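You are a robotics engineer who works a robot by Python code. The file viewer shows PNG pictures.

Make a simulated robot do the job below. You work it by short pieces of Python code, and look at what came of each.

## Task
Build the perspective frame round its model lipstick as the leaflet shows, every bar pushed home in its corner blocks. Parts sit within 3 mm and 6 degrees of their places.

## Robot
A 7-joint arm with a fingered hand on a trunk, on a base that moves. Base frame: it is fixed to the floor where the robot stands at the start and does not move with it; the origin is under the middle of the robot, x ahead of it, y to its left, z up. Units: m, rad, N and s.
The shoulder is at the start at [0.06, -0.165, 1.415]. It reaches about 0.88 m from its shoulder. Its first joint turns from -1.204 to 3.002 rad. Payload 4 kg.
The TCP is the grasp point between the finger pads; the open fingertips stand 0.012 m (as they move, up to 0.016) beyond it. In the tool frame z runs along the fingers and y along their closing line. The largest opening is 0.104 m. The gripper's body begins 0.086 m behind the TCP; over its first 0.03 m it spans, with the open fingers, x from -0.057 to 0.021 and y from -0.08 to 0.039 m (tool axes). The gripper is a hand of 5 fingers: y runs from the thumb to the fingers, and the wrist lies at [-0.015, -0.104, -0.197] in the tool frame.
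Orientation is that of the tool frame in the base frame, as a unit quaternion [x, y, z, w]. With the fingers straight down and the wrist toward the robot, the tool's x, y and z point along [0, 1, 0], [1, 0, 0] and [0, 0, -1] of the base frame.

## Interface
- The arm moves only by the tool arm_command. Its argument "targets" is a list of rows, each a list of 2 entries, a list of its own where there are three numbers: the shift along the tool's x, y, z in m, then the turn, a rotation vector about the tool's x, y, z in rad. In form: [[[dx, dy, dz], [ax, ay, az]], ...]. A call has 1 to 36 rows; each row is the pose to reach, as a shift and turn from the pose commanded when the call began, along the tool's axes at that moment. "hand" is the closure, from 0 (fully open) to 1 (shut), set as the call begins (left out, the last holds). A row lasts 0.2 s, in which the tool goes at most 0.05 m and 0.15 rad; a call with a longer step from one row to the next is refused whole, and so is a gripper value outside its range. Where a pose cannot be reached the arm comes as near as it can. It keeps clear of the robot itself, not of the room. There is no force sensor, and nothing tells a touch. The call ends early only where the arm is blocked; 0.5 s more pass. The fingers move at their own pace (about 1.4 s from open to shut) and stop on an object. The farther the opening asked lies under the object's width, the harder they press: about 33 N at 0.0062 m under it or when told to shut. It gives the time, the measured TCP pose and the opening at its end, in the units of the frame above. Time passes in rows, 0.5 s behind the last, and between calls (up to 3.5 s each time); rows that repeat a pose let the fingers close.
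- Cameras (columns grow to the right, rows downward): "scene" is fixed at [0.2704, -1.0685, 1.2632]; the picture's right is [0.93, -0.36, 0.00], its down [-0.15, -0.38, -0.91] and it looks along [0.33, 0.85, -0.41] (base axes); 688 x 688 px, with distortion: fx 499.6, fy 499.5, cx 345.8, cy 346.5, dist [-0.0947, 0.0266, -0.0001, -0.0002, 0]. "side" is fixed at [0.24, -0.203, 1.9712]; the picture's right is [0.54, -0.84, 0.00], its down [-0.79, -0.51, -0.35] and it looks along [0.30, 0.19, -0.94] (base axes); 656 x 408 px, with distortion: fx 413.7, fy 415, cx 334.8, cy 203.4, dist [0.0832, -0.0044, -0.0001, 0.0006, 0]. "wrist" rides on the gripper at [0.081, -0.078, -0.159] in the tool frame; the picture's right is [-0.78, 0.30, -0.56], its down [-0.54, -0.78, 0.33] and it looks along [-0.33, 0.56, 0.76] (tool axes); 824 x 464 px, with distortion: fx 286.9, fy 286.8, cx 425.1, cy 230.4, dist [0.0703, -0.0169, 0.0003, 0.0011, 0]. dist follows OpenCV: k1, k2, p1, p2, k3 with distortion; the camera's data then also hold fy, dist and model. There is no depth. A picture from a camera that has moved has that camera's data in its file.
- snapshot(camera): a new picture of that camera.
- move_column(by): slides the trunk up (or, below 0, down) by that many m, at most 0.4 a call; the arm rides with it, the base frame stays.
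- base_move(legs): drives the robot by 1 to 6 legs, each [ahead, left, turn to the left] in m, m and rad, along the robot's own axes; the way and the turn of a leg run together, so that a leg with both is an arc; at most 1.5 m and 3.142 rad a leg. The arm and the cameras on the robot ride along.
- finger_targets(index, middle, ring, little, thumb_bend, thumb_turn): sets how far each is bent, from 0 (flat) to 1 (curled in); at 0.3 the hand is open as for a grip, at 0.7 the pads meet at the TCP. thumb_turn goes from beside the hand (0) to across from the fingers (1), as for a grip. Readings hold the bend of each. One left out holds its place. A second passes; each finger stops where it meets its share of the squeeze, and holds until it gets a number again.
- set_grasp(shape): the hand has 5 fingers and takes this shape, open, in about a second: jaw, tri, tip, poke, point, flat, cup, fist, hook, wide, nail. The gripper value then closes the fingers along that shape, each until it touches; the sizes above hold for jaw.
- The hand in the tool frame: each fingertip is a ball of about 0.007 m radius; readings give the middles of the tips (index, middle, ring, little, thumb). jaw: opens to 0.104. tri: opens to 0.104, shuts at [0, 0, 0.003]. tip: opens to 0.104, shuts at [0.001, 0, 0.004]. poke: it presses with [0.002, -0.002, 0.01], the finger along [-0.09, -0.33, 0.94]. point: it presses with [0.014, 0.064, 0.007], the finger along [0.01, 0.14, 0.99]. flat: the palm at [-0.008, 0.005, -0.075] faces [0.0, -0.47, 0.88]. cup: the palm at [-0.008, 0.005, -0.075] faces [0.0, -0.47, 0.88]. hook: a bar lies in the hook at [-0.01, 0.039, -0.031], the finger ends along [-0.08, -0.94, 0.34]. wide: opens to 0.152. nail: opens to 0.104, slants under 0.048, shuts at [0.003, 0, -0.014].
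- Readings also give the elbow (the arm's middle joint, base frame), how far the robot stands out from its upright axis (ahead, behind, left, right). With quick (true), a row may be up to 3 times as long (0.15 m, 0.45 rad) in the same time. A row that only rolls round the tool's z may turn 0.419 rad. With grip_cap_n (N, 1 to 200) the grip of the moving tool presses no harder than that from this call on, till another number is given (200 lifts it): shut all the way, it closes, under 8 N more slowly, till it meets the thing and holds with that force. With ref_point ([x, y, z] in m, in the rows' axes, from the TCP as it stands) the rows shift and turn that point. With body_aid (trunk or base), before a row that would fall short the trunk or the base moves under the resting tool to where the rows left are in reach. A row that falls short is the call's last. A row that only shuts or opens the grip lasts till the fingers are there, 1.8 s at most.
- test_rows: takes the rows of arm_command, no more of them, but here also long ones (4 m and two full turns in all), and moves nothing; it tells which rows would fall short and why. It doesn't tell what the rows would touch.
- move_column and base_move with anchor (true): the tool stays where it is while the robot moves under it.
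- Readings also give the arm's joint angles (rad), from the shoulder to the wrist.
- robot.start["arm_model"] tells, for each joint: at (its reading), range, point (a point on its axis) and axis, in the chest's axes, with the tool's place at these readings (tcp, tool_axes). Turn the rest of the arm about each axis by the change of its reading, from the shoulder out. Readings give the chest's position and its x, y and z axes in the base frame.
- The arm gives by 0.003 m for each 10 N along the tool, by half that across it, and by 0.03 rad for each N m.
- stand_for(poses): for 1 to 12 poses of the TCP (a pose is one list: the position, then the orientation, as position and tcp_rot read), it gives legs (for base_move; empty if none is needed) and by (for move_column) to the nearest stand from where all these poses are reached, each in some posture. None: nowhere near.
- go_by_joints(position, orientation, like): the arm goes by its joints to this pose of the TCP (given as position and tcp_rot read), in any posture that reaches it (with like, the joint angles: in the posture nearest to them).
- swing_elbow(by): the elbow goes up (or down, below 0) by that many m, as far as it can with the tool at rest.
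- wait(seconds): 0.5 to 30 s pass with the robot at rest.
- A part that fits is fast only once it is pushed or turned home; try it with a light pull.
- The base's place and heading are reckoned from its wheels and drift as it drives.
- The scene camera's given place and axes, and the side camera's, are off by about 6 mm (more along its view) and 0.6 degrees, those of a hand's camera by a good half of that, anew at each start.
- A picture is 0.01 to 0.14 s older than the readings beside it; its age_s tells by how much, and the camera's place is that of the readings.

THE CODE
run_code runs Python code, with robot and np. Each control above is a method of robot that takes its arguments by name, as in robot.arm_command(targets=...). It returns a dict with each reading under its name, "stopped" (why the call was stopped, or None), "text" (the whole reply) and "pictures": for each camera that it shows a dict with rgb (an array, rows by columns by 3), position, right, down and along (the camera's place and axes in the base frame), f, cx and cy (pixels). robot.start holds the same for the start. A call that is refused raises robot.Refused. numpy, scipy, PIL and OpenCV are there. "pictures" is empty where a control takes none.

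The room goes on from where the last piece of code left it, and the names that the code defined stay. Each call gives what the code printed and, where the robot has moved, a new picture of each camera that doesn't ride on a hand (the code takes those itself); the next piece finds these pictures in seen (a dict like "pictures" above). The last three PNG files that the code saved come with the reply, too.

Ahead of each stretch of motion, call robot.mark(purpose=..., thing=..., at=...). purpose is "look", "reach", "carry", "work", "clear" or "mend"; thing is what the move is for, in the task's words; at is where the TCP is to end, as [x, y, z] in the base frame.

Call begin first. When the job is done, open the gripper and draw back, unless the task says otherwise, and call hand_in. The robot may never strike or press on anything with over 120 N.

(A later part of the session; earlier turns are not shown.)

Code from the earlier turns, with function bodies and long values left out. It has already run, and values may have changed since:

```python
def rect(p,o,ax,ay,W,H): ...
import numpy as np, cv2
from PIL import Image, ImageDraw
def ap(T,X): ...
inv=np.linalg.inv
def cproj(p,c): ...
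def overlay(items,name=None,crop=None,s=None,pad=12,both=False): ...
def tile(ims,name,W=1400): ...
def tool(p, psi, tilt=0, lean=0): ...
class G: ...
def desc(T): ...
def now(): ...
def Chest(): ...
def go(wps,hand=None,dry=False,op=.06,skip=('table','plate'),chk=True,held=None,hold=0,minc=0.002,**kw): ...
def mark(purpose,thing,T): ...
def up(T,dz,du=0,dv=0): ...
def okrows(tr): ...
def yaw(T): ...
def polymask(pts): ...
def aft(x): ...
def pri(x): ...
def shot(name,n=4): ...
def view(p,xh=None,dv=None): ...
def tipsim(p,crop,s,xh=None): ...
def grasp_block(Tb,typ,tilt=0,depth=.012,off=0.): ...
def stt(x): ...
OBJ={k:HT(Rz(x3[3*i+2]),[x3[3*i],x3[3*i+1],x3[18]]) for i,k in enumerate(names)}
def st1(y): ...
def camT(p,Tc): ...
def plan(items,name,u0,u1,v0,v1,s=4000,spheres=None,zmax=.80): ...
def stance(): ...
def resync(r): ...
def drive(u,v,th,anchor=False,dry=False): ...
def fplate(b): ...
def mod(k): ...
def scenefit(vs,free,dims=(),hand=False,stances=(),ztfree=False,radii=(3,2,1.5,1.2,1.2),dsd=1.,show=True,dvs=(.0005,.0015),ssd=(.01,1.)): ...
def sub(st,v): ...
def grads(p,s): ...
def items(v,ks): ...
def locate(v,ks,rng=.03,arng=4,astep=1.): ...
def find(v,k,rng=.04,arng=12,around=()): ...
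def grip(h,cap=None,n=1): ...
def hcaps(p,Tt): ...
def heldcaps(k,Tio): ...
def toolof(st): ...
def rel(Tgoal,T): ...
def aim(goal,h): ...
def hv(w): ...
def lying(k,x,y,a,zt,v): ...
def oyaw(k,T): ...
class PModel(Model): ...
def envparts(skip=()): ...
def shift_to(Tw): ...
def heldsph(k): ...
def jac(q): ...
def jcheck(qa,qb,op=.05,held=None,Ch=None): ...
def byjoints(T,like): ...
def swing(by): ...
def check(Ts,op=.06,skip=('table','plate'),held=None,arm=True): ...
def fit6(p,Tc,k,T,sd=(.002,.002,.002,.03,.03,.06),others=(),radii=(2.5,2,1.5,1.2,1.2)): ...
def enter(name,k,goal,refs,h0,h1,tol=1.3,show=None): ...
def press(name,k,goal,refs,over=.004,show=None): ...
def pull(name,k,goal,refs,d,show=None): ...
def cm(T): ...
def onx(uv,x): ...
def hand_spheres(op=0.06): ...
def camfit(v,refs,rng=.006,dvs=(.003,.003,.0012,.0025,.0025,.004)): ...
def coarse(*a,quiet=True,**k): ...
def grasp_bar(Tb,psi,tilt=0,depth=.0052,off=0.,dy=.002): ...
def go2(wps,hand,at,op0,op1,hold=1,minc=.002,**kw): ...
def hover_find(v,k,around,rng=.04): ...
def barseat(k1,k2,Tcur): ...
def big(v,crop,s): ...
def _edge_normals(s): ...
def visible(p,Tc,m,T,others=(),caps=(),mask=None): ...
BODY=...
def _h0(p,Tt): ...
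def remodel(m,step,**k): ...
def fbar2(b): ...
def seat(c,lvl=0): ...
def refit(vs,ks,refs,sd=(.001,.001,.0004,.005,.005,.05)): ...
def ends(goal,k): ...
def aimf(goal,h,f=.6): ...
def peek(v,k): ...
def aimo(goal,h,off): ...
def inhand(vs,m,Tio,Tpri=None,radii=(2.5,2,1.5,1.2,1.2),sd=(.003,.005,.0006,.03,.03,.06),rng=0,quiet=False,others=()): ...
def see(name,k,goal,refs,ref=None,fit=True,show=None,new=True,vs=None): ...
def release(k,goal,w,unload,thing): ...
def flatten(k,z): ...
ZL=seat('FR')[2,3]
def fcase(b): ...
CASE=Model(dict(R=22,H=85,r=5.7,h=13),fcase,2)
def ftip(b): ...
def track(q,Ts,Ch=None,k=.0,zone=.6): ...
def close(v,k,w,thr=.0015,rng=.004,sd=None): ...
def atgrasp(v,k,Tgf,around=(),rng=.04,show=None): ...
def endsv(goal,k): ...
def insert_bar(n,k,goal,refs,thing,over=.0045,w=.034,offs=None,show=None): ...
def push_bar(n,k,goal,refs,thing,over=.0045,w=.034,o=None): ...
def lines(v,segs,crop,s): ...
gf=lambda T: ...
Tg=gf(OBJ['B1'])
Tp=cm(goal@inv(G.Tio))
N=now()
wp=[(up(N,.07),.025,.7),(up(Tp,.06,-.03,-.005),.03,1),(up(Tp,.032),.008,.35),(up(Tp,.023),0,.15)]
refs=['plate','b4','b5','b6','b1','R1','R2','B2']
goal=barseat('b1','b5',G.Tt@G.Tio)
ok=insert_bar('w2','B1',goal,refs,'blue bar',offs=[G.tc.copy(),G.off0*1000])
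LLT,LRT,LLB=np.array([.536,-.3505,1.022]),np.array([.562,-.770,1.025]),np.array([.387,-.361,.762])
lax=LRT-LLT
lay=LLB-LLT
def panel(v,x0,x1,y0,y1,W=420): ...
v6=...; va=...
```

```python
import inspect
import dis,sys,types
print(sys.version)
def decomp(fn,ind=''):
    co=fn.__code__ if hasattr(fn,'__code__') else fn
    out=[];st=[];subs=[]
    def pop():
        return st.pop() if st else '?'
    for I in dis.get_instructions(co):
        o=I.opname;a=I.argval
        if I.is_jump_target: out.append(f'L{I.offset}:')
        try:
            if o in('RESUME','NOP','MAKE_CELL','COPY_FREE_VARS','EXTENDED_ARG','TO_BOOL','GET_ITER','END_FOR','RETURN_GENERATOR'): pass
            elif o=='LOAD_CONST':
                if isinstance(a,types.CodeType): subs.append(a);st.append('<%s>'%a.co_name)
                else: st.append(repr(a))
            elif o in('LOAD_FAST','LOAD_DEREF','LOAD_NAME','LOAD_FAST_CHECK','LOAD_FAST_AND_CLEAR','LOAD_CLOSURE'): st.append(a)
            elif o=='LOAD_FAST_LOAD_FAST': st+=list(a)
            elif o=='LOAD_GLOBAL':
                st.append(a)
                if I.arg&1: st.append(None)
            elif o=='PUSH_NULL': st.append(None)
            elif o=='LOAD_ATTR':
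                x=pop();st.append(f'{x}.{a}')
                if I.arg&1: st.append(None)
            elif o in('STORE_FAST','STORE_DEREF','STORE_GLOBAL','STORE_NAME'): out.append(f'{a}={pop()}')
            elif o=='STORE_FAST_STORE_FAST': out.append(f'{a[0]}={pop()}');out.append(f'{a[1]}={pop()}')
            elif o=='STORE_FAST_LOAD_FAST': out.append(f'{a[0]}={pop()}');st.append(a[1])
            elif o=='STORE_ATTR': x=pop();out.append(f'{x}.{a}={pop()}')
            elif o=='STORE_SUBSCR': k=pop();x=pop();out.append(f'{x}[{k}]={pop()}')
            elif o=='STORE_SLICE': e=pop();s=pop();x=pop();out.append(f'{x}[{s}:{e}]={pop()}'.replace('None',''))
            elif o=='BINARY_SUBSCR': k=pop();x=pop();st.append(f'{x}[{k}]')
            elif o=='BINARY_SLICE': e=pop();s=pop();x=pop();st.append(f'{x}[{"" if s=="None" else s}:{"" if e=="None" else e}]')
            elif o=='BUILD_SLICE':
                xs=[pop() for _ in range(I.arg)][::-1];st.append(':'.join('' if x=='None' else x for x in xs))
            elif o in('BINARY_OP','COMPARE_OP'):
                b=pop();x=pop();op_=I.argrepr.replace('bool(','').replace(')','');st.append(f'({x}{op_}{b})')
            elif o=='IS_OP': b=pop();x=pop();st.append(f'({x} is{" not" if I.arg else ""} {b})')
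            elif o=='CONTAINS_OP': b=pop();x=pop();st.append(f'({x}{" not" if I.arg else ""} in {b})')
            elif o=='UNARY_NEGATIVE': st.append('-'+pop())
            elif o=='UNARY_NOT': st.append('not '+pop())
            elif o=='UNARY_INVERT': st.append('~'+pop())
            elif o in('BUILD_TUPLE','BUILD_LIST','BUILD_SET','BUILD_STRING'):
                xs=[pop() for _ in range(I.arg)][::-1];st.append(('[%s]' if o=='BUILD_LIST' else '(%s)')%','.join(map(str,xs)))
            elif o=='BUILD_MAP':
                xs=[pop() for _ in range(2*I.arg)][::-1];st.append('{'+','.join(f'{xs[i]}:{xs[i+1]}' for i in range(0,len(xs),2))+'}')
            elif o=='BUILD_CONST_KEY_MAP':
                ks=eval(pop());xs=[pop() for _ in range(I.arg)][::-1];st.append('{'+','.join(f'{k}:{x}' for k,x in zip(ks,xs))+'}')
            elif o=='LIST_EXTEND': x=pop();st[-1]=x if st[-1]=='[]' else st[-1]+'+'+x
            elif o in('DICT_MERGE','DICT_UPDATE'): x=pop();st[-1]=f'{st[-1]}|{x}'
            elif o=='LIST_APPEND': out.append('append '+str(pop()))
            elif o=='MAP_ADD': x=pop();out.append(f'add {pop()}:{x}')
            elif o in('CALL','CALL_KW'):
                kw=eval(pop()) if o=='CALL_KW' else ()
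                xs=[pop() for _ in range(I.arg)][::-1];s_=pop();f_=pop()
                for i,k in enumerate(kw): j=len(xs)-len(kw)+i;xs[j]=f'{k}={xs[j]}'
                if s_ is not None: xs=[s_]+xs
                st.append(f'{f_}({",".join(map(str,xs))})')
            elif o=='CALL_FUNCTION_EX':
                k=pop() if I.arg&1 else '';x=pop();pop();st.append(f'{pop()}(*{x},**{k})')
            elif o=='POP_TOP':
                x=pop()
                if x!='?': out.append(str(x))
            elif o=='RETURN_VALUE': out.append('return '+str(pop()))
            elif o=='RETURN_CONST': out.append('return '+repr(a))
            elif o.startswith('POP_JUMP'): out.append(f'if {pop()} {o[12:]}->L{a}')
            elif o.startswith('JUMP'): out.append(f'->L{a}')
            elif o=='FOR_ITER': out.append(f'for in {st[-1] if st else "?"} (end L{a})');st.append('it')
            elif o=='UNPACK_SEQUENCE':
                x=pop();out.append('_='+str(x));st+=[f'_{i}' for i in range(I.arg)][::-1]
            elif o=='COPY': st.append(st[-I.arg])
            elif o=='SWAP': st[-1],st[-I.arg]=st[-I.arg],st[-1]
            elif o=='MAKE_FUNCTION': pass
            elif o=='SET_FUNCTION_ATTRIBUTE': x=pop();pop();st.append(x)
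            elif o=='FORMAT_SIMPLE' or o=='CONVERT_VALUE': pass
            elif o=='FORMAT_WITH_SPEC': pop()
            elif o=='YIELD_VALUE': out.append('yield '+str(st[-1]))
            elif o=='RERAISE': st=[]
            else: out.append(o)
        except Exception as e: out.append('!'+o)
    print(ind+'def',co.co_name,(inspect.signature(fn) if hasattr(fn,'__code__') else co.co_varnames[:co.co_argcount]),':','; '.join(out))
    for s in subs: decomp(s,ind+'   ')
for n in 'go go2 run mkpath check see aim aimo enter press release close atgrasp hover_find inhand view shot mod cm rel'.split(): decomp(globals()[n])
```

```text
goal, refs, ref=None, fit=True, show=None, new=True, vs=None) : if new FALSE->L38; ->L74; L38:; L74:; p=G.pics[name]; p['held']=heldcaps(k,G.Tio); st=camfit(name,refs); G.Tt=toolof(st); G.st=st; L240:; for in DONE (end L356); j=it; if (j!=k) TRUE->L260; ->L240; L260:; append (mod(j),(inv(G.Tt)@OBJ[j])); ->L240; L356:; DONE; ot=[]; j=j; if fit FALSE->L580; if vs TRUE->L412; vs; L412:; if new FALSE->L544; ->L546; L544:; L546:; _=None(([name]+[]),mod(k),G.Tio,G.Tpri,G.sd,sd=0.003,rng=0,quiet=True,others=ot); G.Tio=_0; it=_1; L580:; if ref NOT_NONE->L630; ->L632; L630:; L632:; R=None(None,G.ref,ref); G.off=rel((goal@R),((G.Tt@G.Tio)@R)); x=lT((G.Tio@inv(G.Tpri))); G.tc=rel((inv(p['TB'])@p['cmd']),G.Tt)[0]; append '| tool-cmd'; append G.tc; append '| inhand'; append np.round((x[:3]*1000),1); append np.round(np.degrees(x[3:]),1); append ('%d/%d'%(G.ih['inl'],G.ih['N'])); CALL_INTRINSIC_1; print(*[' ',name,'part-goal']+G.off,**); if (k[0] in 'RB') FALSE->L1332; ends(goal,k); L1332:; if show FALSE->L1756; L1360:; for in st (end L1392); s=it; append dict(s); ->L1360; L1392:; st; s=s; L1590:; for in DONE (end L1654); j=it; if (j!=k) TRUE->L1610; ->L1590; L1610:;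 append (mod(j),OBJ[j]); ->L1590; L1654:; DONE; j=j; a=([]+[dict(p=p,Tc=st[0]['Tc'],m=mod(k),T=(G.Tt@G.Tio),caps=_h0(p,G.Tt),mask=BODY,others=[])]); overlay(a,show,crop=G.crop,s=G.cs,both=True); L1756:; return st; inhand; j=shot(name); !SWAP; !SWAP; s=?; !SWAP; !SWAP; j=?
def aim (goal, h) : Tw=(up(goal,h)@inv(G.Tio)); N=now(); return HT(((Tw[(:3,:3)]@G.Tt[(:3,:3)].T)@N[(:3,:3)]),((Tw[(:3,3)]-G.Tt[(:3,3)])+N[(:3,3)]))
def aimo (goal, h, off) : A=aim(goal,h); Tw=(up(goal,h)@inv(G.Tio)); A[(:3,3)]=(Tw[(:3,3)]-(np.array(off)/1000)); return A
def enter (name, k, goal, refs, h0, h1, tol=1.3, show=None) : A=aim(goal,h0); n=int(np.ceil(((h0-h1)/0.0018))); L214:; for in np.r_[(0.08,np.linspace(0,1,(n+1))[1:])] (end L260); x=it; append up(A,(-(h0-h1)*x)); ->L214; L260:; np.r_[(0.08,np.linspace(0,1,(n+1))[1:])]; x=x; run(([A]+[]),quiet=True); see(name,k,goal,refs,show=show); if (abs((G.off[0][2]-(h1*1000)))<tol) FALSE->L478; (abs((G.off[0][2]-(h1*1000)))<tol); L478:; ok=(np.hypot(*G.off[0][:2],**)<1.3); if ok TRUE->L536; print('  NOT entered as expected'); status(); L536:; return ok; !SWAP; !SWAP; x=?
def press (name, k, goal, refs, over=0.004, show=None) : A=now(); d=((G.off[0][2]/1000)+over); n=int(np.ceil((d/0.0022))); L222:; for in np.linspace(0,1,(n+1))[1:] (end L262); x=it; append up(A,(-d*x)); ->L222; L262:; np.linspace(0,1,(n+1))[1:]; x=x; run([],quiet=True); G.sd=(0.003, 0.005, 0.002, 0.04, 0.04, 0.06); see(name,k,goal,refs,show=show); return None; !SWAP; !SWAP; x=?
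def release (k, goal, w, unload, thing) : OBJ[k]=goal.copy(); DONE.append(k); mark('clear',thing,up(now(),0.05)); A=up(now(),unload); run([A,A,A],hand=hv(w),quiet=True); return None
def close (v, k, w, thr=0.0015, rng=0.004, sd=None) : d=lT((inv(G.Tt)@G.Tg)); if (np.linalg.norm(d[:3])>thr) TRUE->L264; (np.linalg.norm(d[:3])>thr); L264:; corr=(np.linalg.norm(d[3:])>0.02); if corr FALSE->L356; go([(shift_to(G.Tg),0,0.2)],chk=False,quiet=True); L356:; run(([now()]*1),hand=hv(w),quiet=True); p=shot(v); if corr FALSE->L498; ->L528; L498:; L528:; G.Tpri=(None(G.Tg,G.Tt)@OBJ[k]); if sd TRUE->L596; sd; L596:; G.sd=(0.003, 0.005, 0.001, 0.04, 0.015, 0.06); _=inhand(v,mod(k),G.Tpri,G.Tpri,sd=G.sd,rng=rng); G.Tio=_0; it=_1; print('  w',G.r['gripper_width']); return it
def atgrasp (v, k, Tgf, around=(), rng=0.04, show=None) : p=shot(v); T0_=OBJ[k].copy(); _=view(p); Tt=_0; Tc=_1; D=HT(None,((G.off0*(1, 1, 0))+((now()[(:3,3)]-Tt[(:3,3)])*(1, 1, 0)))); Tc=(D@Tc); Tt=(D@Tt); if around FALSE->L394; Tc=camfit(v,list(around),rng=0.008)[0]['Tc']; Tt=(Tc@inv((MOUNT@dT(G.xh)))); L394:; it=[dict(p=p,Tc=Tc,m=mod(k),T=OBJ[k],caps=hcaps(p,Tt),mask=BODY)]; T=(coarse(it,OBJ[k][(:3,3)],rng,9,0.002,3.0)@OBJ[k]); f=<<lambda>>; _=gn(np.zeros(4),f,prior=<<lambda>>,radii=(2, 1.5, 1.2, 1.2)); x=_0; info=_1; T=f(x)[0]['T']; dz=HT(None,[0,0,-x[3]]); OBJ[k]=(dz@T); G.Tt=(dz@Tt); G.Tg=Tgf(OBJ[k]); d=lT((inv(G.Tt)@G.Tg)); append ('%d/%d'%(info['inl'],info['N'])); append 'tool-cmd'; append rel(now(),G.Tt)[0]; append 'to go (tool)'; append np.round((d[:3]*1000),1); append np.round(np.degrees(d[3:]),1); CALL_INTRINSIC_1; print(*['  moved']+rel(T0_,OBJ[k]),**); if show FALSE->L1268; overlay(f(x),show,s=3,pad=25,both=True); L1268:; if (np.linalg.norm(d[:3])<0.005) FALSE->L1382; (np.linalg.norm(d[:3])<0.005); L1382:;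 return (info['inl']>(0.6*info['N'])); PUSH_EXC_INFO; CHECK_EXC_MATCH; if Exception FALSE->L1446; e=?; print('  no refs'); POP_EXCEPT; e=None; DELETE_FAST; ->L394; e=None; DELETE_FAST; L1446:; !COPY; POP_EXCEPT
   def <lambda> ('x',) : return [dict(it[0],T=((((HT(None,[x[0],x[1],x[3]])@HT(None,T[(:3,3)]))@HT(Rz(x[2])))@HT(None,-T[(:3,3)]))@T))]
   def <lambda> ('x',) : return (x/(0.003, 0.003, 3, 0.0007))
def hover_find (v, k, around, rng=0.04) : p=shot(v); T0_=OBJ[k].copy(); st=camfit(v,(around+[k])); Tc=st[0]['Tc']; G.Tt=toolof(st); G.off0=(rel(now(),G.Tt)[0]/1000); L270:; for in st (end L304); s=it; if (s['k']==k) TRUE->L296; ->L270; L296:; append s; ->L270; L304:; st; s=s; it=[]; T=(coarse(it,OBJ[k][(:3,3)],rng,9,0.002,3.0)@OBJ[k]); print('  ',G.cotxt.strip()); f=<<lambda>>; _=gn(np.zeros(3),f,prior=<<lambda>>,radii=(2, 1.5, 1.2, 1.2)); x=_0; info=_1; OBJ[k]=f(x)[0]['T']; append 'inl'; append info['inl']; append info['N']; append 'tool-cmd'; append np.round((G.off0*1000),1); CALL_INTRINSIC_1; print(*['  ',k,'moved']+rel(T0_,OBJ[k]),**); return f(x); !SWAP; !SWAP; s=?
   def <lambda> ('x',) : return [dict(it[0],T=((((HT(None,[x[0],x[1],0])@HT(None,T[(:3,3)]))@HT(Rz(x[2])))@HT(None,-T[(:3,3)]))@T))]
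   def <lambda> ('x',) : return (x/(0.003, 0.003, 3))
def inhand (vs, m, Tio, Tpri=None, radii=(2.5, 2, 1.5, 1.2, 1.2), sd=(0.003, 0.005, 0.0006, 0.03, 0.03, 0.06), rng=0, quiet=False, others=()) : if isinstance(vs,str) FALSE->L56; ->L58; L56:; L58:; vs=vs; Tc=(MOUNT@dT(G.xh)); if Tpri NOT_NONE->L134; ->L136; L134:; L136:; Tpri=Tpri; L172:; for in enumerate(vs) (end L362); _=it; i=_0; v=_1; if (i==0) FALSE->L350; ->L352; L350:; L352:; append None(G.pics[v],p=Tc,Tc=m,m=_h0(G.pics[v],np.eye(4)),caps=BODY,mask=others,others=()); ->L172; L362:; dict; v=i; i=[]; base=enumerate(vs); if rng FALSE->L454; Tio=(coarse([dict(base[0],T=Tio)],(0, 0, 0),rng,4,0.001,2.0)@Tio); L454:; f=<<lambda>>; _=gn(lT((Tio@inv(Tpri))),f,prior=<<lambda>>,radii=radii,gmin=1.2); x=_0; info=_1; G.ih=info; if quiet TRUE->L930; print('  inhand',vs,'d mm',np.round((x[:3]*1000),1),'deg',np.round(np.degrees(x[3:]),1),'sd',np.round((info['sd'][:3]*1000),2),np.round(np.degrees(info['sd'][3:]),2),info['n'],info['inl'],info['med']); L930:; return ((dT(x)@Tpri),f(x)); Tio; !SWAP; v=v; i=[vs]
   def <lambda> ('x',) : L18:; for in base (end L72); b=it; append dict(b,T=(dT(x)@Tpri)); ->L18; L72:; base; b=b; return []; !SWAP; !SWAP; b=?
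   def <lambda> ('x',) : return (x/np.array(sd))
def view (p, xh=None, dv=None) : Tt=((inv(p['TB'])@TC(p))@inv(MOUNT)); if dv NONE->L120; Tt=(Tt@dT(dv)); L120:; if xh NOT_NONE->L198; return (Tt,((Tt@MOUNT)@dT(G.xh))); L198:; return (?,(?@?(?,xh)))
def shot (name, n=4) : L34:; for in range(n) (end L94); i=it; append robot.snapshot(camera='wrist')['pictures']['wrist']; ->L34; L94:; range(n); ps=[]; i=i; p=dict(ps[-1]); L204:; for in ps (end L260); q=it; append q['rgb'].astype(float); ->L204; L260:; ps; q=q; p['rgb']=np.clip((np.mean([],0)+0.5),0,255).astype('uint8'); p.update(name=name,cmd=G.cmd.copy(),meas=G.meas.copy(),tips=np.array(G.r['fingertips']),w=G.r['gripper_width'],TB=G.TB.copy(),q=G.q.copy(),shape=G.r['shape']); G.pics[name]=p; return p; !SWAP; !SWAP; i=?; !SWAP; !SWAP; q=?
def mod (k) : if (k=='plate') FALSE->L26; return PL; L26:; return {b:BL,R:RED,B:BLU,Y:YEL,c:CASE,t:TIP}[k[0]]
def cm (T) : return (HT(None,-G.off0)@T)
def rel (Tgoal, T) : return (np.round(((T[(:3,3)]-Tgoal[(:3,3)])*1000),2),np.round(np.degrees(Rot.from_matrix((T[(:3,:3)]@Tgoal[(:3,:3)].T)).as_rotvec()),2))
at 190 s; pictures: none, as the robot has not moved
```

```python
for n in 'go go2 run mkpath check note status now tool report hand_spheres clear envparts heldsph heldcaps _h0 hcaps hv swing drive stance'.split(): decomp(globals()[n])
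```

```text
v=_1; H[k]=min(H.get(k,9),v); ->L410; L484:; clear(apS(T,hs),skip).items(); L576:; for in clear(apS(Ch,arm_spheres(q))).items() (end L650); _=it; k=_0; v=_1; A[k]=min(A.get(k,9),v); ->L576; L650:; clear(apS(Ch,arm_spheres(q))).items(); ->L330; L658:; zip(Ts,Q); mg=min(<<genexpr>>(Q)); print('  rows',len(Ts),'hand',worst(H,3),'arm',worst(A,1),('marg %.2f'%mg),('D %.2f..%.3f'%(min(Dm),max(Dm))),('q2max %.2f q6max %.2f'%(Q[(:,1)].max(),Q[(:,5)].max())),'qend',np.round(Q[-1],1)); return (min(min(H.values()),min(A.values())),mg); !SWAP; !SWAP; T=?
   def <genexpr> ('.0',) : L10:; for in .0 (end L46); q=it; yield qmargin(q); qmargin(q); ->L10; L46:; .0; return None; CALL_INTRINSIC_1
def note (r) : G.r=r; G.meas=pose(r); G.q=np.array(r['joint angles']); G.log.append((r['t'],G.cmd.copy(),G.meas.copy(),G.q,r['gripper_width'],r['bend'],r['fingertips'],r['shape'])); return None
def status () : e=err(); r=G.r; if r['stopped'] TRUE->L526; r['stopped']; L526:; print(('t%.1f'%r['t']),desc((inv(G.TB)@G.meas)),'| err mm',np.round(e[0],1),'deg',np.round(e[1],2),('| w %.4f'%r['gripper_width']),'q',np.round(G.q,2),'elb',np.round(ap(inv(G.TB),r['elbow']),2),('zc %.3f'%r['chest position'][2]),''); return None
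def now () : return (inv(G.TB)@G.cmd)
def tool (p, psi, tilt=0, lean=0) : R0=np.array([(0, 1, 0),(1, 0, 0),(0, 0, -1.0)]).T; return HT((((Rz(psi)@R0)@Ry(-tilt))@Rx(lean)),p)
def report (name, T, Ch, op=0.06, skip=('table', 'plate')) : Tch=(inv(Ch)@T); sol=ik_all(Tch); D=np.linalg.norm((ap(Tch,WR)-SH)); h=worst(clear(apS(T,hand_spheres(op)),skip)); L252:; for in sol (end L520); _=it; s=_0; q=_1; if (qmargin(q)>0.12) TRUE->L296; ->L252; L296:; if (abs(s)<2.2) TRUE->L330; ->L252; L330:; append (int(round(np.degrees(s))),q,min(clear(apS(Ch,arm_spheres(q))).values())); ->L252; L520:; sol; good=[]; s=s; q=q; L544:; for in good (end L578); x=it; if (x[2]>0.01) TRUE->L570; ->L544; L570:; append x; ->L544; L578:; good; g=[]; x=x; txt=''; L594:; for in (1, -1) (end L896); sg=it; L614:; for in g (end L694); x=it; if (np.sign(x[1][5])==sg) TRUE->L686; ->L614; L686:; append x; ->L614; L694:; g; gg=[]; x=x; if gg TRUE->L720; ->L594; L720:; b=max(gg,key=<<lambda>>); txt=(txt+=(' | q6%+d sw %d..%d best %d %s c%.2f'%(sg,min(<<genexpr>>(gg)),max(<<genexpr>>(gg)),b[0],np.round(b[1],1),b[2]))); ->L594; L896:; (1, -1); print(name,('D%.3f'%D),h,txt); return None; !SWAP; !SWAP; q=?; s=?; !SWAP; !SWAP; x=?; !SWAP; !SWAP; x=?
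   def <lambda> ('x',) : return (qmargin(x[1])-(abs(x[0])/300))
   def <genexpr> ('.0',) : L10:; for in .0 (end L32); x=it; yield x[0]; x[0]; ->L10; L32:; .0; return None; CALL_INTRINSIC_1
   def <genexpr> ('.0',) : L10:; for in .0 (end L32); x=it; yield x[0]; x[0]; ->L10; L32:; .0; return None; CALL_INTRINSIC_1
def hand_spheres (op=0.06) : S=((seg(WR,(WR+(np.array((0, 0.602, 0.799))*0.065)),0.04,3)+seg((0.084, -0.083, -0.168),(0.09, -0.094, -0.185),0.021,2))+seg((0.03, -0.09, -0.16),(0.08, -0.085, -0.17),0.008,4)); L180:; for in (0.008, -0.016, -0.042) (end L246); x=it; S=(S+=seg([((x*0.6)-0.005),-0.045,-0.115],[x,0.025,-0.075],0.017,5)); ->L180; L246:; (0.008, -0.016, -0.042); yf=((op/2)+0.007); yd=((yf+0.0045)+(0.1*(0.104-op))); yp=(0.033+(0.26*op)); if (G.shape!='tip') FALSE->L352; ->L354; L352:; L354:; L356:; for in (0.002,) (end L486); x=it; S=(S+=((seg([x,0.03,-0.068],[x,yp,-0.03],0.009,4)+seg([x,yp,-0.03],[x,yd,-0.008],0.008,3))+seg([x,yd,-0.008],[x,yf,0.004],0.0072,3))); ->L356; L486:; (0.002,); if (G.shape!='tip') FALSE->L534; ->L536; L534:; L536:; L538:; for in (-0.012, -0.026, -0.04) (end L634); x=it; S=(S+=(seg([x,0.03,-0.068],[x,0.018,-0.028],0.009,4)+seg([x,0.018,-0.028],[x,-0.004,-0.038],0.008,3))); ->L538; L634:; (-0.012, -0.026, -0.04); ym=-(0.026+(0.33*op)); S=(S+=((seg((-0.003, -0.042, -0.085),[0,ym,-0.05],0.015,3)+seg([0,ym,-0.05],[0,(-yf-0.009),-0.0176],0.0098,4))+seg([0,(-yf-0.009),-0.0176],[0,(-yf-0.002),0.0033],0.008,3))); return np.array(S)
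def clear (S, skip=(), env=None) : out={}; if env TRUE->L34; env; L34:; L64:; for in ENV.items() (end L410); _=it; k=_0; _=_1; T=_0; h=_1; if (k in skip) FALSE->L94; ->L64; L94:; d=(abs(ap(inv(T),S[(:,:3)]))-h); out[k]=((np.linalg.norm(np.maximum(d,0),axis=1)+np.minimum(d.max(1),0))-S[(:,3)]).min(); ->L64; L410:; ENV.items(); return out
def envparts (skip=()) : L32:; for in list(ENV) (end L104); k=it; if k.startswith('o_') TRUE->L86; ->L32; L86:; DELETE_SUBSCR; ->L32; L104:; k; L148:; for in OBJ.items() (end L576); _=it; k=_0; T=_1; if (k in skip) TRUE->L180; if (k=='plate') FALSE->L184; L180:; ->L148; L184:; m=mod(k); if (k[0]=='b') FALSE->L342; ENV[('o_'+k)]=box((-0.012, -0.012, -0.026),(0.03, 0.012, 0),T); ENV[(('o_'+k)+'y')]=box((-0.012, -0.012, -0.026),(0.012, 0.03, 0),T); ->L148; L342:; if len(m.boxes) TRUE->L398; ->L148; L398:; ENV[('o_'+k)]=box(m.boxes[(:,0)].min(0),m.boxes[(:,1)].max(0),T); ->L148; L576:; OBJ.items(); return None
def heldsph (k) : S=[]; if (k[0]=='b') FALSE->L130; L28:; for in (-0.007, -0.019) (end L124); z=it; S=(S+=(seg([0,0,z],[0.02,0,z],0.012,3)+seg([0,0,z],[0,0.02,z],0.012,3))); ->L28; L124:; (-0.007, -0.019); ->L408; L130:; if (k[0] in 'RB') FALSE->L260; e=((mod(k).par()['e']/1000)-0.006); S=seg([-e,0,-0.008],[e,0,-0.008],0.0085,12); ->L408; L260:; if (k[0]=='Y') FALSE->L316; S=seg((0, 0, -0.068),(0, 0, 0.068),0.009,16); ->L408; L316:; if (k[0]=='c') FALSE->L372; S=seg((0, 0, -0.065),(0, 0, -0.015),0.023,5); ->L408; L372:; S=seg((0, 0, -0.045),(0, 0, -0.015),0.017,4); L408:; return apS(G.Tio,np.array(S))
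def heldcaps (k, Tio) : if (k[0]=='b') FALSE->L58; L=[((0, 0, -0.013),(0.02, 0, -0.013),0.021),((0, 0, -0.013),(0, 0.02, -0.013),0.021)]; ->L276; L58:; if (k[0] in 'RB') FALSE->L176; e=(mod(k).par()['e']/1000); L=[([(-e+0.005),0,-0.008],[(e-0.005),0,-0.008],0.0125)]; ->L276; L176:; if (k[0]=='Y') FALSE->L216; L=[((0, 0, -0.07),(0, 0, 0.07),0.0125)]; ->L276; L216:; if (k[0]=='c') FALSE->L256; L=[((0, 0, -0.07),(0, 0, 0),0.027)]; ->L276; L256:; L=[((0, 0, -0.05),(0, 0, -0.01),0.021)]; L276:; L294:; for in L (end L356); _=it; a=_0; b=_1; r=_2; append (ap(Tio,a),ap(Tio,b),r); ->L294; L356:; L; r=r; b=b; a=a; return []; !SWAP; !SWAP; r=?; b=?; a=?
def _h0 (p, Tt) : t=p['tips']; c=[]; sh=p.get('shape','tri'); if (sh!='tip') FALSE->L66; ->L68; L66:; L68:; L70:; for in (0,) (end L442); i=it; if (p['w']<0.045) FALSE->L146; if (p['name'][0]!='h') FALSE->L146; ->L148; L146:; L148:; op=(0.004+0); x=t[i][0]; yf=((op/2)+0.007); dip=np.array([x,((yf+0.0045)+(0.1*(0.104-op))),-0.008]); pip=np.array([x,(0.033+(0.26*op)),-0.03]); c=(c+=[(np.array([x,yf,t[i][2]]),dip,0.0072),(dip,pip,0.0085),(pip,np.array([x,0.03,-0.068]),0.0098)]); ->L70; L442:; (2*(t[i][1]-0.007)); th=t[4]; op=(2*(-th[1]-0.009)); ip=np.array([0,(th[1]-0.007),-0.0176]); mc=np.array([0,-(0.026+(0.33*op)),-0.05]); c=(c+=[(th,ip,0.0085),(ip,mc,0.0105)]); L640:; for in c (end L702); _=it; a=_0; b=_1; r=_2; append (ap(Tt,a),ap(Tt,b),r); ->L640; L702:; c; r=r; b=b; a=a; return []; (0, 1); !SWAP; r=(0,); b=?; a=?
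def hcaps (p, Tt) : c=_h0(p,Tt); if p.get('held') NONE->L164; L84:; for in p['held'] (end L146); _=it; a=_0; b=_1; r=_2; append (ap(Tt,a),ap(Tt,b),r); ->L84; L146:; p['held']; r=r; b=b; a=a; c=(c+[]); L164:; return c; !SWAP; !SWAP; r=?; b=?; a=?
def hv (w) : return float(np.clip((1-(w/0.104)),0,1))
def swing (by) : r=robot.swing_elbow(by=by); note(r); status(); return r
def drive (u, v, th, anchor=False, dry=False) : _=stance(); u0=_0; v0=_1; t0=_2; d=(Rz(-t0)[(:2,:2)]@[(u-u0),(v-v0)]); ph=np.radians((th-t0)); if (abs(ph)<0.0001) FALSE->L206; ->L430; L206:; L430:; V=(np.array([[np.sin(ph),-(1-np.cos(ph))],[(1-np.cos(ph)),np.sin(ph)]])/ph); a=np.linalg.solve(V,d); leg=[float(a[0]),float(a[1]),float(ph)]; print('leg',np.round(leg,3)); if dry FALSE->L650; return None; L650:; r=robot.base_move(legs=[leg],anchor=anchor); resync(r); print('stance',np.round(stance(),3),r['robot x, y, heading']); status(); if r['stopped'] FALSE->L870; print(r['text']); L870:; return r
def stance () : C=Chest(); return (C[(0, 3)],C[(1, 3)],yaw(C))
at 190 s; pictures: none, as the robot has not moved
```

```python
for n in 'camfit gn visible measure overlay fit6 refit flatten fcase ftip fpost fblock panel _lying seat grasp_block grasp_bar insert_bar push_bar'.split(): decomp(globals()[n])
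print(type(CASE),[x for x in dir(CASE) if not x.startswith('__')])
```

```text
; uv=cproj(p,Xc); _=p['rgb'].shape[:2]; H=_0; W=_1; ok=(ok&=((((((Xc[(:,2)]>0.02)&(uv[(:,0)]>4))&(uv[(:,0)]<(W-5)))&(uv[(:,1)]>4))&(uv[(:,1)]<(H-5)))&(((Xc[(:,0)]**2)+(Xc[(:,1)]**2))<(3.2*(Xc[(:,2)]**2))))); if mask NONE->L1884; ok=(ok&=~mask[(np.clip(uv[(:,1)].round().astype(int),0,(H-1)),np.clip(uv[(:,0)].round().astype(int),0,(W-1)))]); L1884:; t=(cproj(p,ap(M,(X+(D*0.0005))))-uv); t=(t/=(np.linalg.norm(t,axis=1)[(:,None)]+1e-12)); return (S[ok],uv[ok],t[ok])
def measure (p, uv, t, r, gmin=2.5) : F=prep(p); n=np.c_[(-t[(:,1)],t[(:,0)])]; ss=np.arange((-r-0.75),(r+0.76),0.25); pts=((uv[(:,None,None)]+(ss[(None,:,None,None)]*n[(:,None,None)]))+(np.array((-0.9, 0, 0.9))[(None,None,:,None)]*t[(:,None,None)])); L378:; for in range(3) (end L462); i=it; append map_coordinates(F[i],[pts[(Ellipsis, 1)],pts[(Ellipsis, 0)]],order=1,mode='nearest').mean(2); ->L378; L462:; range(3); i=i; pr=np.stack([],-1); g=np.sqrt(((pr[(:,4:)]-pr[(:,:-4)])**2).mean(-1)); s2=ss[2:-2]; g=gaussian_filter(g,(0, 1.0),mode='nearest'); pk=(((g[(:,1:-1)]>=g[(:,:-2)])&(g[(:,1:-1)]>g[(:,2:)]))&(g[(:,1:-1)]>gmin)); sc=np.where(pk,(np.sqrt(g[(:,1:-1)])*np.exp((-0.5*((s2[1:-1]/(r*0.7))**2)))),0); k=(sc.argmax(1)+1); i=np.arange(len(uv)); c=g[(i,(k+1))]; b=g[(i,k)]; a=g[(i,(k-1))]; off=(s2[k]+((0.125*(a-c))/np.minimum(((a-(2*b))+c),-1e-09))); w=np.where((sc.max(1)>0),np.minimum((b/10),1),0); off=np.where((w>0),off,0); return ((uv+(off[(:,None)]*n)),n,w); !SWAP; !SWAP; i=?
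def overlay (items, name=None, crop=None, s=None, pad=12, both=False) : p=items[0]['p']; L30:; for in items (end L190); i=it; append visible(p,i['Tc'],i['m'],i['T'],i.get('others',()),i.get('caps',()),i.get('mask'))[1]; ->L30; L190:; items; U=[]; i=i; A=np.concatenate(U); _=p['rgb'].shape[:2]; H=_0; W=_1; if crop NOT_NONE->L638; crop=(int(max(0,(A[(:,0)].min()-pad))),int(max(0,(A[(:,1)].min()-pad))),int(min(W,(A[(:,0)].max()+pad))),int(min(H,(A[(:,1)].max()+pad)))); L638:; if s NOT_NONE->L772; if both FALSE->L694; ->L696; L694:; L696:; s=None(1,int,None(min,None(700,(1300/(crop[2]-crop[0])),(900/(crop[3]-crop[1]))))); L772:; g=(255*((np.asarray(p['rgb'])/255.0)**0.7)).astype('uint8'); im=Image.fromarray(g).crop(crop); im=im.resize((int((im.width*s)),int((im.height*s))),Image.BICUBIC); raw=im.copy(); d=ImageDraw.Draw(im); L1194:; for in enumerate(U) (end L1356); _=it; k=_0; u=_1; L1234:; for in (((u-crop[:2])+0.5)*s) (end L1348); a=it; d.rectangle([(a[0]-0.6),(a[1]-0.6),(a[0]+0.6),(a[1]+0.6)],fill=((0, 255, 0), (0, 255, 255), (255, 0, 255), (255, 255, 255))[(k%4)]); ->L1234; L1348:; (((u-crop[:2])+0.5)*s); ->L1194; L1356:; enumerate(U); if both FALSE->L1542; im=Image.fromarray(np.hstack([np.array(raw),np.array(im)])); L1542:; if name FALSE->L1590; im.save(name); L1590:; return im; !SWAP; max; !SWAP; i=?
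def fit6 (p, Tc, k, T, sd=(0.002, 0.002, 0.002, 0.03, 0.03, 0.06), others=(), radii=(2.5, 2, 1.5, 1.2, 1.2)) : cp=hcaps(p,(Tc@inv((MOUNT@dT(G.xh))))); f=<<lambda>>; _=gn(np.zeros(6),f,prior=<<lambda>>,radii=radii,gmin=1.5); x=_0; info=_1; append 'sd'; append np.round((info['sd'][:3]*1000),2); append info['n']; append info['inl']; CALL_INTRINSIC_1; print(*['  fit6',k]+rel(T,(T@dT(x))),**); return ((T@dT(x)),f(x))
   def <lambda> ('x',) : return [dict(p=p,Tc=Tc,m=mod(k),T=(T@dT(x)),caps=cp,mask=BODY,others=others)]
   def <lambda> ('x',) : return (x/np.array(sd))
def refit (vs, ks, refs, sd=(0.001, 0.001, 0.0004, 0.005, 0.005, 0.05)) : its=[]; L16:; for in vs (end L84); v=it; L54:; for in camfit(v,refs) (end L66); s=it; append s; ->L54; L66:; camfit(v,refs); s=s; its=(its+=[]); ->L16; L84:; vs; L92:; for in ks (end L558); k=it; L112:; for in its (end L146); s=it; if (s['k']==k) TRUE->L138; ->L112; L138:; append s; ->L112; L146:; its; s=s; it=[]; T=OBJ[k].copy(); f=<<lambda>>; _=gn(np.zeros(6),f,prior=<<lambda>>,radii=(2, 1.5, 1.2, 1.2),gmin=1.5); x=_0; info=_1; OBJ[k]=(T@dT(x)); append 'sd'; append np.round((info['sd'][:3]*1000),2); append round(np.degrees(info['sd'][5]),2); append info['inl']; append info['N']; CALL_INTRINSIC_1; print(*['  ',k]+rel(T,OBJ[k]),**); ->L92; L558:; ks; return None; !SWAP; !SWAP; s=?; !SWAP; !SWAP; s=?; PUSH_EXC_INFO; CHECK_EXC_MATCH; if ValueError FALSE->L638; print('  ',k,'not seen'); POP_EXCEPT; ->L92; L638:; !COPY; POP_EXCEPT
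   def <lambda> ('x',) : L18:; for in it (end L72); s=it; append dict(s,T=(T@dT(x))); ->L18; L72:; it; s=s; return []; !SWAP; !SWAP; s=?
   def <lambda> ('x',) : return (x/np.array(sd))
def flatten (k, z) : T=OBJ[k]; OBJ[k]=HT(Rz(yaw(T)),[T[(0, 3)],T[(1, 3)],z]); return None
def fcase (b) : return ([],[],[(b.R,-b.H,b.o),(b.r,b.o,b.h,(1,))])
def ftip (b) : return ([],[],[(b.R,-b.H,-b.k,(0,))])
def fpost (b) : return ([(-b.w,b.w,-b.w,b.w,-b.b,b.b),(-b.t,b.t,-b.t,b.t,-b.e,b.e)],[])
def fblock (b) : add=[(-b.a,b.L,-b.a,b.a,-b.H,b.o),(-b.a,b.a,-b.a,b.L,-b.H,b.o)]; sub=[(-b.h,b.h,-b.h,b.h,-b.H,b.o),(b.s0,b.s1,-b.tw,b.tw,-b.d,b.o),(b.s1,b.L,-b.nw,b.nw,-b.d,b.o),(-b.tw,b.tw,b.s0,b.s1,-b.d,b.o),(-b.nw,b.nw,b.s1,b.L,-b.d,b.o)]; return (add,sub)
def panel (v, x0, x1, y0, y1, W=420) : p=G.pics[v]; pc=camT(p,view(p)[1]); H=int((((W*(y1-y0))*0.3)/((x1-x0)*0.42))); return Image.fromarray(rect(pc,((LLT+(lax*x0))+(lay*y0)),(lax*(x1-x0)),(lay*(y1-y0)),W,H))
def lying (k, x, y, a, zt, v) : m=mod(k); if (m is YEL) FALSE->L178; return HT((Rz(a)@Ry(90)),[x,y,(zt+(v[m.names.index('w')]/1000))]); L178:; return HT(Rz(a),[x,y,(zt+(v[m.names.index('H')]/1000))])
def seat (c, lvl=0) : _=CORN[c]; sx=_0; sy=_1; a=_2; return (OBJ['plate']@HT(Rz(a),[(sx*0.05995),(sy*0.0799),(0.0259+(lvl*0.1555))]))
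def grasp_block (Tb, typ, tilt=0, depth=0.012, off=0.0) : gp={180:(0.009,off),270:(off,0.009),0:(0.009,off),90:(off,0.009)}[typ]; T=tool(ap(Tb,[gp[0],gp[1],-depth]),(yaw(Tb)+typ),tilt); return (T@HT(None,(0, 0, -0.004)))
def grasp_bar (Tb, psi, tilt=0, depth=0.0052, off=0.0, dy=0.002) : a=yaw(Tb); ps=min(<<genexpr>>((1, -1)),key=<<lambda>>); return (tool(ap(Tb,[off,0,-depth]),ps,tilt)@HT(None,[0,dy,-0.0037]))
   def <genexpr> ('.0',) : L12:; for in .0 (end L74); s=it; L24:; for in (-1, 0, 1) (end L66); n=it; yield ((a+(90*s))+(360*n)); ((a+(90*s))+(360*n)); ->L24; L66:; (-1, 0, 1); ->L12; L74:; .0; return None; CALL_INTRINSIC_1
   def <lambda> ('x',) : return abs((x-psi))
def insert_bar (n, k, goal, refs, thing, over=0.0045, w=0.034, offs=None, show=None) : mark('work',thing,(goal@inv(G.Tio))); if offs NOT_NONE->L146; ->L148; L146:; L148:; offs=offs; L172:; for in range(3) (end L568); i=it; go([(aimo(goal,0.019,np.mean(offs,0)),0,0.15)],chk=False,hold=1,quiet=True); see((n+('a%d'%i)),k,goal,refs); offs.append(G.tc.copy()); if (abs(G.off[1][2])<1.3) TRUE->L474; ->L172; L474:; if (np.hypot(*G.off[0][:2],**)<2.0) TRUE->L564; ->L172; L564:; range(3); ->L596; L568:; [G.tc.copy()]; print('  not aligned'); return False; L596:; o=np.mean((offs+[offs[-1]]),0); A=aimo(goal,0.0186,o); L706:; for in (0.0005, 0.0015, 0.003, 0.0045, 0.006, 0.007) (end L740); d=it; append up(A,-d); ->L706; L740:; (0.0005, 0.0015, 0.003, 0.0045, 0.006, 0.007); d=d; run(([A]+[]),quiet=True); see((n+'b'),k,goal,refs,show=show); E=endsv(goal,k); if (E[(:,2)].max()>13.6) TRUE->L998; if (abs(E[(:,:2)]).max()>1.6) TRUE->L998; if ((G.tc[2]-o[2])>1.8) FALSE->L1042; L998:; print('  NOT entered'); status(); return False; L1042:; return push_bar(n,k,goal,refs,thing,over,w,o); !SWAP; !SWAP; d=?
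def push_bar (n, k, goal, refs, thing, over=0.0045, w=0.034, o=None) : A=now(); d=((G.off[0][2]/1000)+over); m=int(np.ceil((d/0.0026))); sd=G.sd; G.sd=(0.003, 0.005, 0.003, 0.08, 0.02, 0.2); L276:; for in np.linspace(0,1,(m+1))[1:] (end L316); x=it; append up(A,(-d*x)); ->L276; L316:; np.linspace(0,1,(m+1))[1:]; x=x; run([],quiet=True); see((n+'c'),k,goal,refs); E=endsv(goal,k); if (E[(:,2)].max()>1.0) FALSE->L484; print('  NOT home'); status(); return False; L484:; release(k,up(goal,-0.0003),w,(over-0.0008),thing); return True; !SWAP; !SWAP; x=?
<class 'Model'> ['D', 'S', 'boxes', 'build', 'cyl', 'fn', 'hides', 'names', 'par', 'samples', 'set', 'step', 'v']
at 190 s; pictures: none, as the robot has not moved
```

```python
for n in 'go go2 run mkpath camfit gn visible'.split(): decomp(globals()[n])
```

```text
(rows,targets=None(now(),Ts[:36],(Ts[1::2]+[Ts[-1]]))); if dry FALSE->L396; print('  test:',tr['text']); return Ts; L396:; G.tr=tr; if (c<minc) FALSE->L450; RAISE_VARARGS; L450:; if okrows(tr) TRUE->L510; RAISE_VARARGS; L510:; return run(*(Ts,hand),**{}|kw); RuntimeError('clearance'); w=robot.test_rows
def go2 (wps, hand, at, op0, op1, hold=1, minc=0.002, **kw) : Ts=mkpath(now(),wps); Ts=(Ts+=([Ts[-1]]*hold)); _=check(Ts[:(at+2)],op0); c1=_0; _=_1; _=check(*(Ts,op1),**{}|kw); c2=_0; _=_1; tr=robot.test_rows(targets=rows(now(),Ts[:36])); if (min(c1,c2)<minc) FALSE->L264; RAISE_VARARGS; L264:; if okrows(tr) TRUE->L324; RAISE_VARARGS; L324:; run(Ts[:at],quiet=True); return run(Ts[at:],hand=hand)
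def run (Ts, hand=None, quiet=False, **kw) : if Ts FALSE->L368; L16:; Ts=Ts[36:]; part=Ts[:36]; a=dict(*(),**{'targets':rows(now(),part)}|kw); if hand NONE->L130; a['hand']=float(hand); L130:; r=robot.arm_command(*(),**{}|a); G.cmd=(G.TB@part[-1]); note(r); if r['stopped'] FALSE->L350; print('STOPPED',r['text']); status(); RAISE_VARARGS; L350:; if Ts FALSE->L368; ->L16; L368:; if quiet TRUE->L402; status(); L402:; return r
def mkpath (T0, wps, vl=0.046, va=0.138) : L24:; for in wps (end L42); w=it; append w[0]; ->L24; L42:; wps; w=w; Ts=([T0]+[]); L100:; for in Ts (end L126); T=it; append T[(:3,3)]; ->L100; L126:; Ts; T=T; Pn=np.array([]); L188:; for in Ts (end L218); T=it; append T[(:3,:3)]; ->L188; L218:; Ts; T=T; Rs=Rot.from_matrix([]); IMPORT_NAME; IMPORT_FROM; Slerp=('Slerp',); 0; sl=Slerp(np.arange(len(Ts)),Rs); L=(np.linalg.norm(np.diff(Pn,axis=0),axis=1)+1e-09); lin=<<lambda>>; s=np.linspace(0,len(wps),((200*len(wps))+1)); X=lin(s); Q=sl(s).as_quat(); L630:; for in range(1,len(wps)) (end L1332); i=it; r=wps[(i-1)][1]; if (r<=0) FALSE->L674; ->L630; L674:; b=min((r/L[i]),0.5); a=min((r/L[(i-1)]),0.5); m=((s>=(i-a))&(s<=(i+b))); t=np.where((s[m]<i),((0.5*((s[m]-i)+a))/a),(0.5+((0.5*(s[m]-i))/b)))[(:,None)]; X[m]=(((((1-t)**2)*lin((i-a)))+(((2*t)*(1-t))*Pn[i]))+((t*t)*lin((i+b)))); vb_=(Rs[i].inv()*sl((i+b))).as_rotvec(); va_=(Rs[i].inv()*sl((i-a))).as_rotvec(); Q[m]=(Rs[i]*Rot.from_rotvec(((((1-t)**2)*va_)+((t*t)*vb_)))).as_quat(); ->L630; L1332:; range(1,len(wps)); R=Rot.from_quat(Q); ds=(np.maximum((np.linalg.norm(np.diff(X,axis=0),axis=1)/vl),((R[:-1].inv()*R[1:]).magnitude()/va))+1e-09); L1674:; for in ((s[1:]+s[:-1])/2) (end L1762); x=it; append wps[min(int(x),(len(wps)-1))][2]; ->L1674; L1762:; ((s[1:]+s[:-1])/2); x=x; v=np.array([],float); v=np.r_[(0.12,np.minimum(v[1:],v[:-1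]),0.08)]; v[0]=min(v[0],v[1]); v[-1]=min(v[-1],v[-2]); acc=0.4; L2016:; for in range(1,len(v)) (end L2148); i=it; v[i]=min(v[i],np.sqrt(((v[(i-1)]**2)+((2*acc)*ds[(i-1)])))); ->L2016; L2148:; range(1,len(v)); L2202:; for in range((len(v)-2),-1,-1) (end L2334); i=it; v[i]=min(v[i],np.sqrt(((v[(i+1)]**2)+(((2*acc)*0.8)*ds[i])))); ->L2202; L2334:; range((len(v)-2),-1,-1); t=np.r_[(0,np.cumsum((ds/((v[1:]+v[:-1])/2))))]; n=max(1,int(np.ceil(t[-1]))); k=np.interp(np.linspace(0,t[-1],(n+1))[1:],t,np.arange(len(t))); s2=Slerp(np.arange(len(t)),R); L2786:; for in k (end L3024); x=it; L2876:; for in range(3) (end L3002); i=it; append np.interp(x,np.arange(len(t)),X[(:,i)]); ->L2876; L3002:; range(3); i=i; append HT(s2(x).as_matrix(),[]); ->L2786; L3024:; k; i=i; x=x; return []; !SWAP; !SWAP; w=?; !SWAP; !SWAP; T=?; !SWAP; !SWAP; T=?; !SWAP; !SWAP; x=?; !SWAP; !SWAP; i=?; !SWAP; !SWAP; i=?; x=?
   def <lambda> ('s',) : L66:; for in range(3) (end L192); i=it; append np.interp(s,np.arange(len(Ts)),Pn[(:,i)]); ->L66; L192:; range(3); i=i; return np.stack([],-1); !SWAP; !SWAP; i=?
def camfit (v, refs, rng=0.006, dvs=(0.003, 0.003, 0.0012, 0.0025, 0.0025, 0.004)) : p=G.pics[v]; _=view(p); Tt=_0; Tc=_1; it=items(v,refs); IMPORT_NAME; io=None; IMPORT_NAME; contextlib=None; BEFORE_WITH; contextlib.redirect_stdout(io.StringIO()); D=coarse(it,Tt[(:3,3)],rng,1.0,0.002,1.0); 0(None,None,None); L246:; c=HT(None,Tt[(:3,3)]); M=(MOUNT@dT(G.xh)); W=<<lambda>>; f=<f>; _=gn(lT(((inv(c)@inv(D))@c)),f,prior=<<lambda>>,radii=(3, 2, 1.5, 1.2, 1.2)); x=_0; info=_1; G.info=info; if (info['inl']<(0.62*info['N'])) FALSE->L582; print('  (weak fit',info['N'],info['n'],info['inl'],')'); L582:; return f(x); PUSH_EXC_INFO; WITH_EXCEPT_START; if 0 TRUE->L616; L616:; POP_EXCEPT; ->L246; !COPY; POP_EXCEPT
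   def <lambda> ('x',) : return (((c@dT(x))@inv(c))@Tt)
   def f ('x',) : T=W(x); cp=hcaps(p,T); L58:; for in it (end L94); s=it; append dict(s,Tc=(T@M),caps=cp); ->L58; L94:; it; s=s; return []; !SWAP; !SWAP; s=?
   def <lambda> ('x',) : return (x/np.array(dvs))
def gn (x, state, prior=None, radii=(4, 3, 2, 1.5, 1.2, 1.2), eps=None, sig=0.35, after=None, gmin=2.5) : x=np.array(x,float); if eps NOT_NONE->L128; ->L130; L128:; L130:; eps=eps; L136:; for in radii (end L1770); r=it; if after FALSE->L174; after(x); L174:; st=state(x); ob=[]; L198:; for in st (end L550); s=it; _=visible(s['p'],s['Tc'],s['m'],s['T'],s.get('others',()),s.get('caps',()),s.get('mask')); S=_0; uv=_1; t=_2; if (len(S)==0) FALSE->L430; ob.append(None); ->L198; L430:; _=measure(s['p'],uv,t,r,gmin); q=_0; n=_1; w=_2; ob.append((S,q,n,(w*s.get('wt',1)))); ->L198; L550:; st; rr=<rr>; L614:; for in ob (end L644); o=it; if o NOT_NONE->L630; ->L614; L630:; append o[3]; ->L614; L644:; ob; o=o; w0=np.concatenate([]); e=rr(x); L760:; for in range(len(x)) (end L886); i=it; append ((rr((x+(np.eye(len(x))[i]*eps[i])))-e)/eps[i]); ->L760; L886:; range(len(x)); i=i; J=np.stack([],1); if prior FALSE->L1164; pe=prior(x); L1018:; for in range(len(x)) (end L1144); i=it; append ((prior((x+(np.eye(len(x))[i]*eps[i])))-pe)/eps[i]); ->L1018; L1144:; range(len(x)); i=i; PJ=np.stack([],1); L1164:; dx=np.zeros(len(x)); L1248:; for in range(8) (end L1750); it=it; ee=(e+(J@dx)); c=max(0.35,(r*0.3)); w=(((w0/(1+((ee/c)**2)))/(sig**2))/3); A=(J.T@(J*w[(:,None)])); b=(J.T@(w*e)); if prior FALSE->L1518; A=(A+(PJ.T@PJ)); b=(b+(PJ.T@pe)); L1518:; dx=-np.linalg.solve(((A+(1e-09*np.diag(np.diag(A))))+(1e-12*np.eye(len(x)))),b); ->L1248; L1750:; range(8); x=(x+dx); ->L136; L1770:; radii; ee=(e+(J@dx)); g=(w0>0); if after FALSE->L1830; after(x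); L1830:; return (x,dict(n=int(g.sum()),N=len(g),inl=int((g&(abs(ee)<0.5)).sum()),med=round(float(np.median(abs(ee[g]))),3),sd=np.sqrt(np.diag(np.linalg.pinv(A))))); !SWAP; np.full(len(x),1e-05); !SWAP; o=?; !SWAP; !SWAP; i=?; !SWAP; !SWAP; i=?
   def rr ('x',) : out=[]; L44:; for in zip(state(x),ob) (end L310); _=it; s=_0; o=_1; if o NOT_NONE->L64; ->L44; L64:; X=(o[0]@s.get('v',s['m'].v)); out.append(((cproj(s['p'],ap((inv(s['Tc'])@s['T']),X))-o[1])*o[2]).sum(1)); ->L44; L310:; zip(state(x),ob); return np.concatenate(out)
def visible (p, Tc, m, T, others=(), caps=(), mask=None) : c=ap(inv(T),Tc[(:3,3)]); _=m.samples(c); S=_0; D=_1; X=(S@m.v); ok=~m.hides(X,c); Xw=ap(T,X); if ('rr' in m.names) FALSE->L1032; if (getattr(m,'_gs',None) is not m.S) FALSE->L320; _edge_normals(m); m._gs=m.S; L320:; g=np.zeros_like(X); g[:len(m.G)]=m.G; d=(c-X); n=np.cross(D,d); n=(n/=(np.linalg.norm(n,axis=1)[(:,None)]+1e-12)); n=(n*=np.sign((n*g).sum(1))[(:,None)]); sil=((n*g)>=-1e-09).all(1); n=np.where(sil[(:,None)],n,(g/np.sqrt(2))); S=S.copy(); S[(:,:,m.names.index('rr'))]=(S[(:,:,m.names.index('rr'))]+=(((n-g)*(abs(g).sum(1)>0)[(:,None)])/1000)); X=(S@m.v); L1032:; L1036:; for in others (end L1172); _=it; m2=_0; T2=_1; Ti=inv(T2); ok=(ok&=~m2.hides(ap(Ti,Xw),ap(Ti,Tc[(:3,3)]))); ->L1036; L1172:; others; if len(caps) FALSE->L1254; ok=(ok&=~caps_hide(Xw,Tc[(:3,3)],caps)); L1254:; M=(inv(Tc)@T); Xc=ap(M,X); uv=cproj(p,Xc); _=p['rgb'].shape[:2]; H=_0; W=_1; ok=(ok&=((((((Xc[(:,2)]>0.02)&(uv[(:,0)]>4))&(uv[(:,0)]<(W-5)))&(uv[(:,1)]>4))&(uv[(:,1)]<(H-5)))&(((Xc[(:,0)]**2)+(Xc[(:,1)]**2))<(3.2*(Xc[(:,2)]**2))))); if mask NONE->L1884; ok=(ok&=~mask[(np.clip(uv[(:,1)].round().astype(int),0,(H-1)),np.clip(uv[(:,0)].round().astype(int),0,(W-1)))]); L1884:; t=(cproj(p,ap(M,(X+(D*0.0005))))-uv); t=(t/=(np.linalg.norm(t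,axis=1)[(:,None)]+1e-12)); return (S[ok],uv[ok],t[ok])
at 190 s; pictures: none, as the robot has not moved
```

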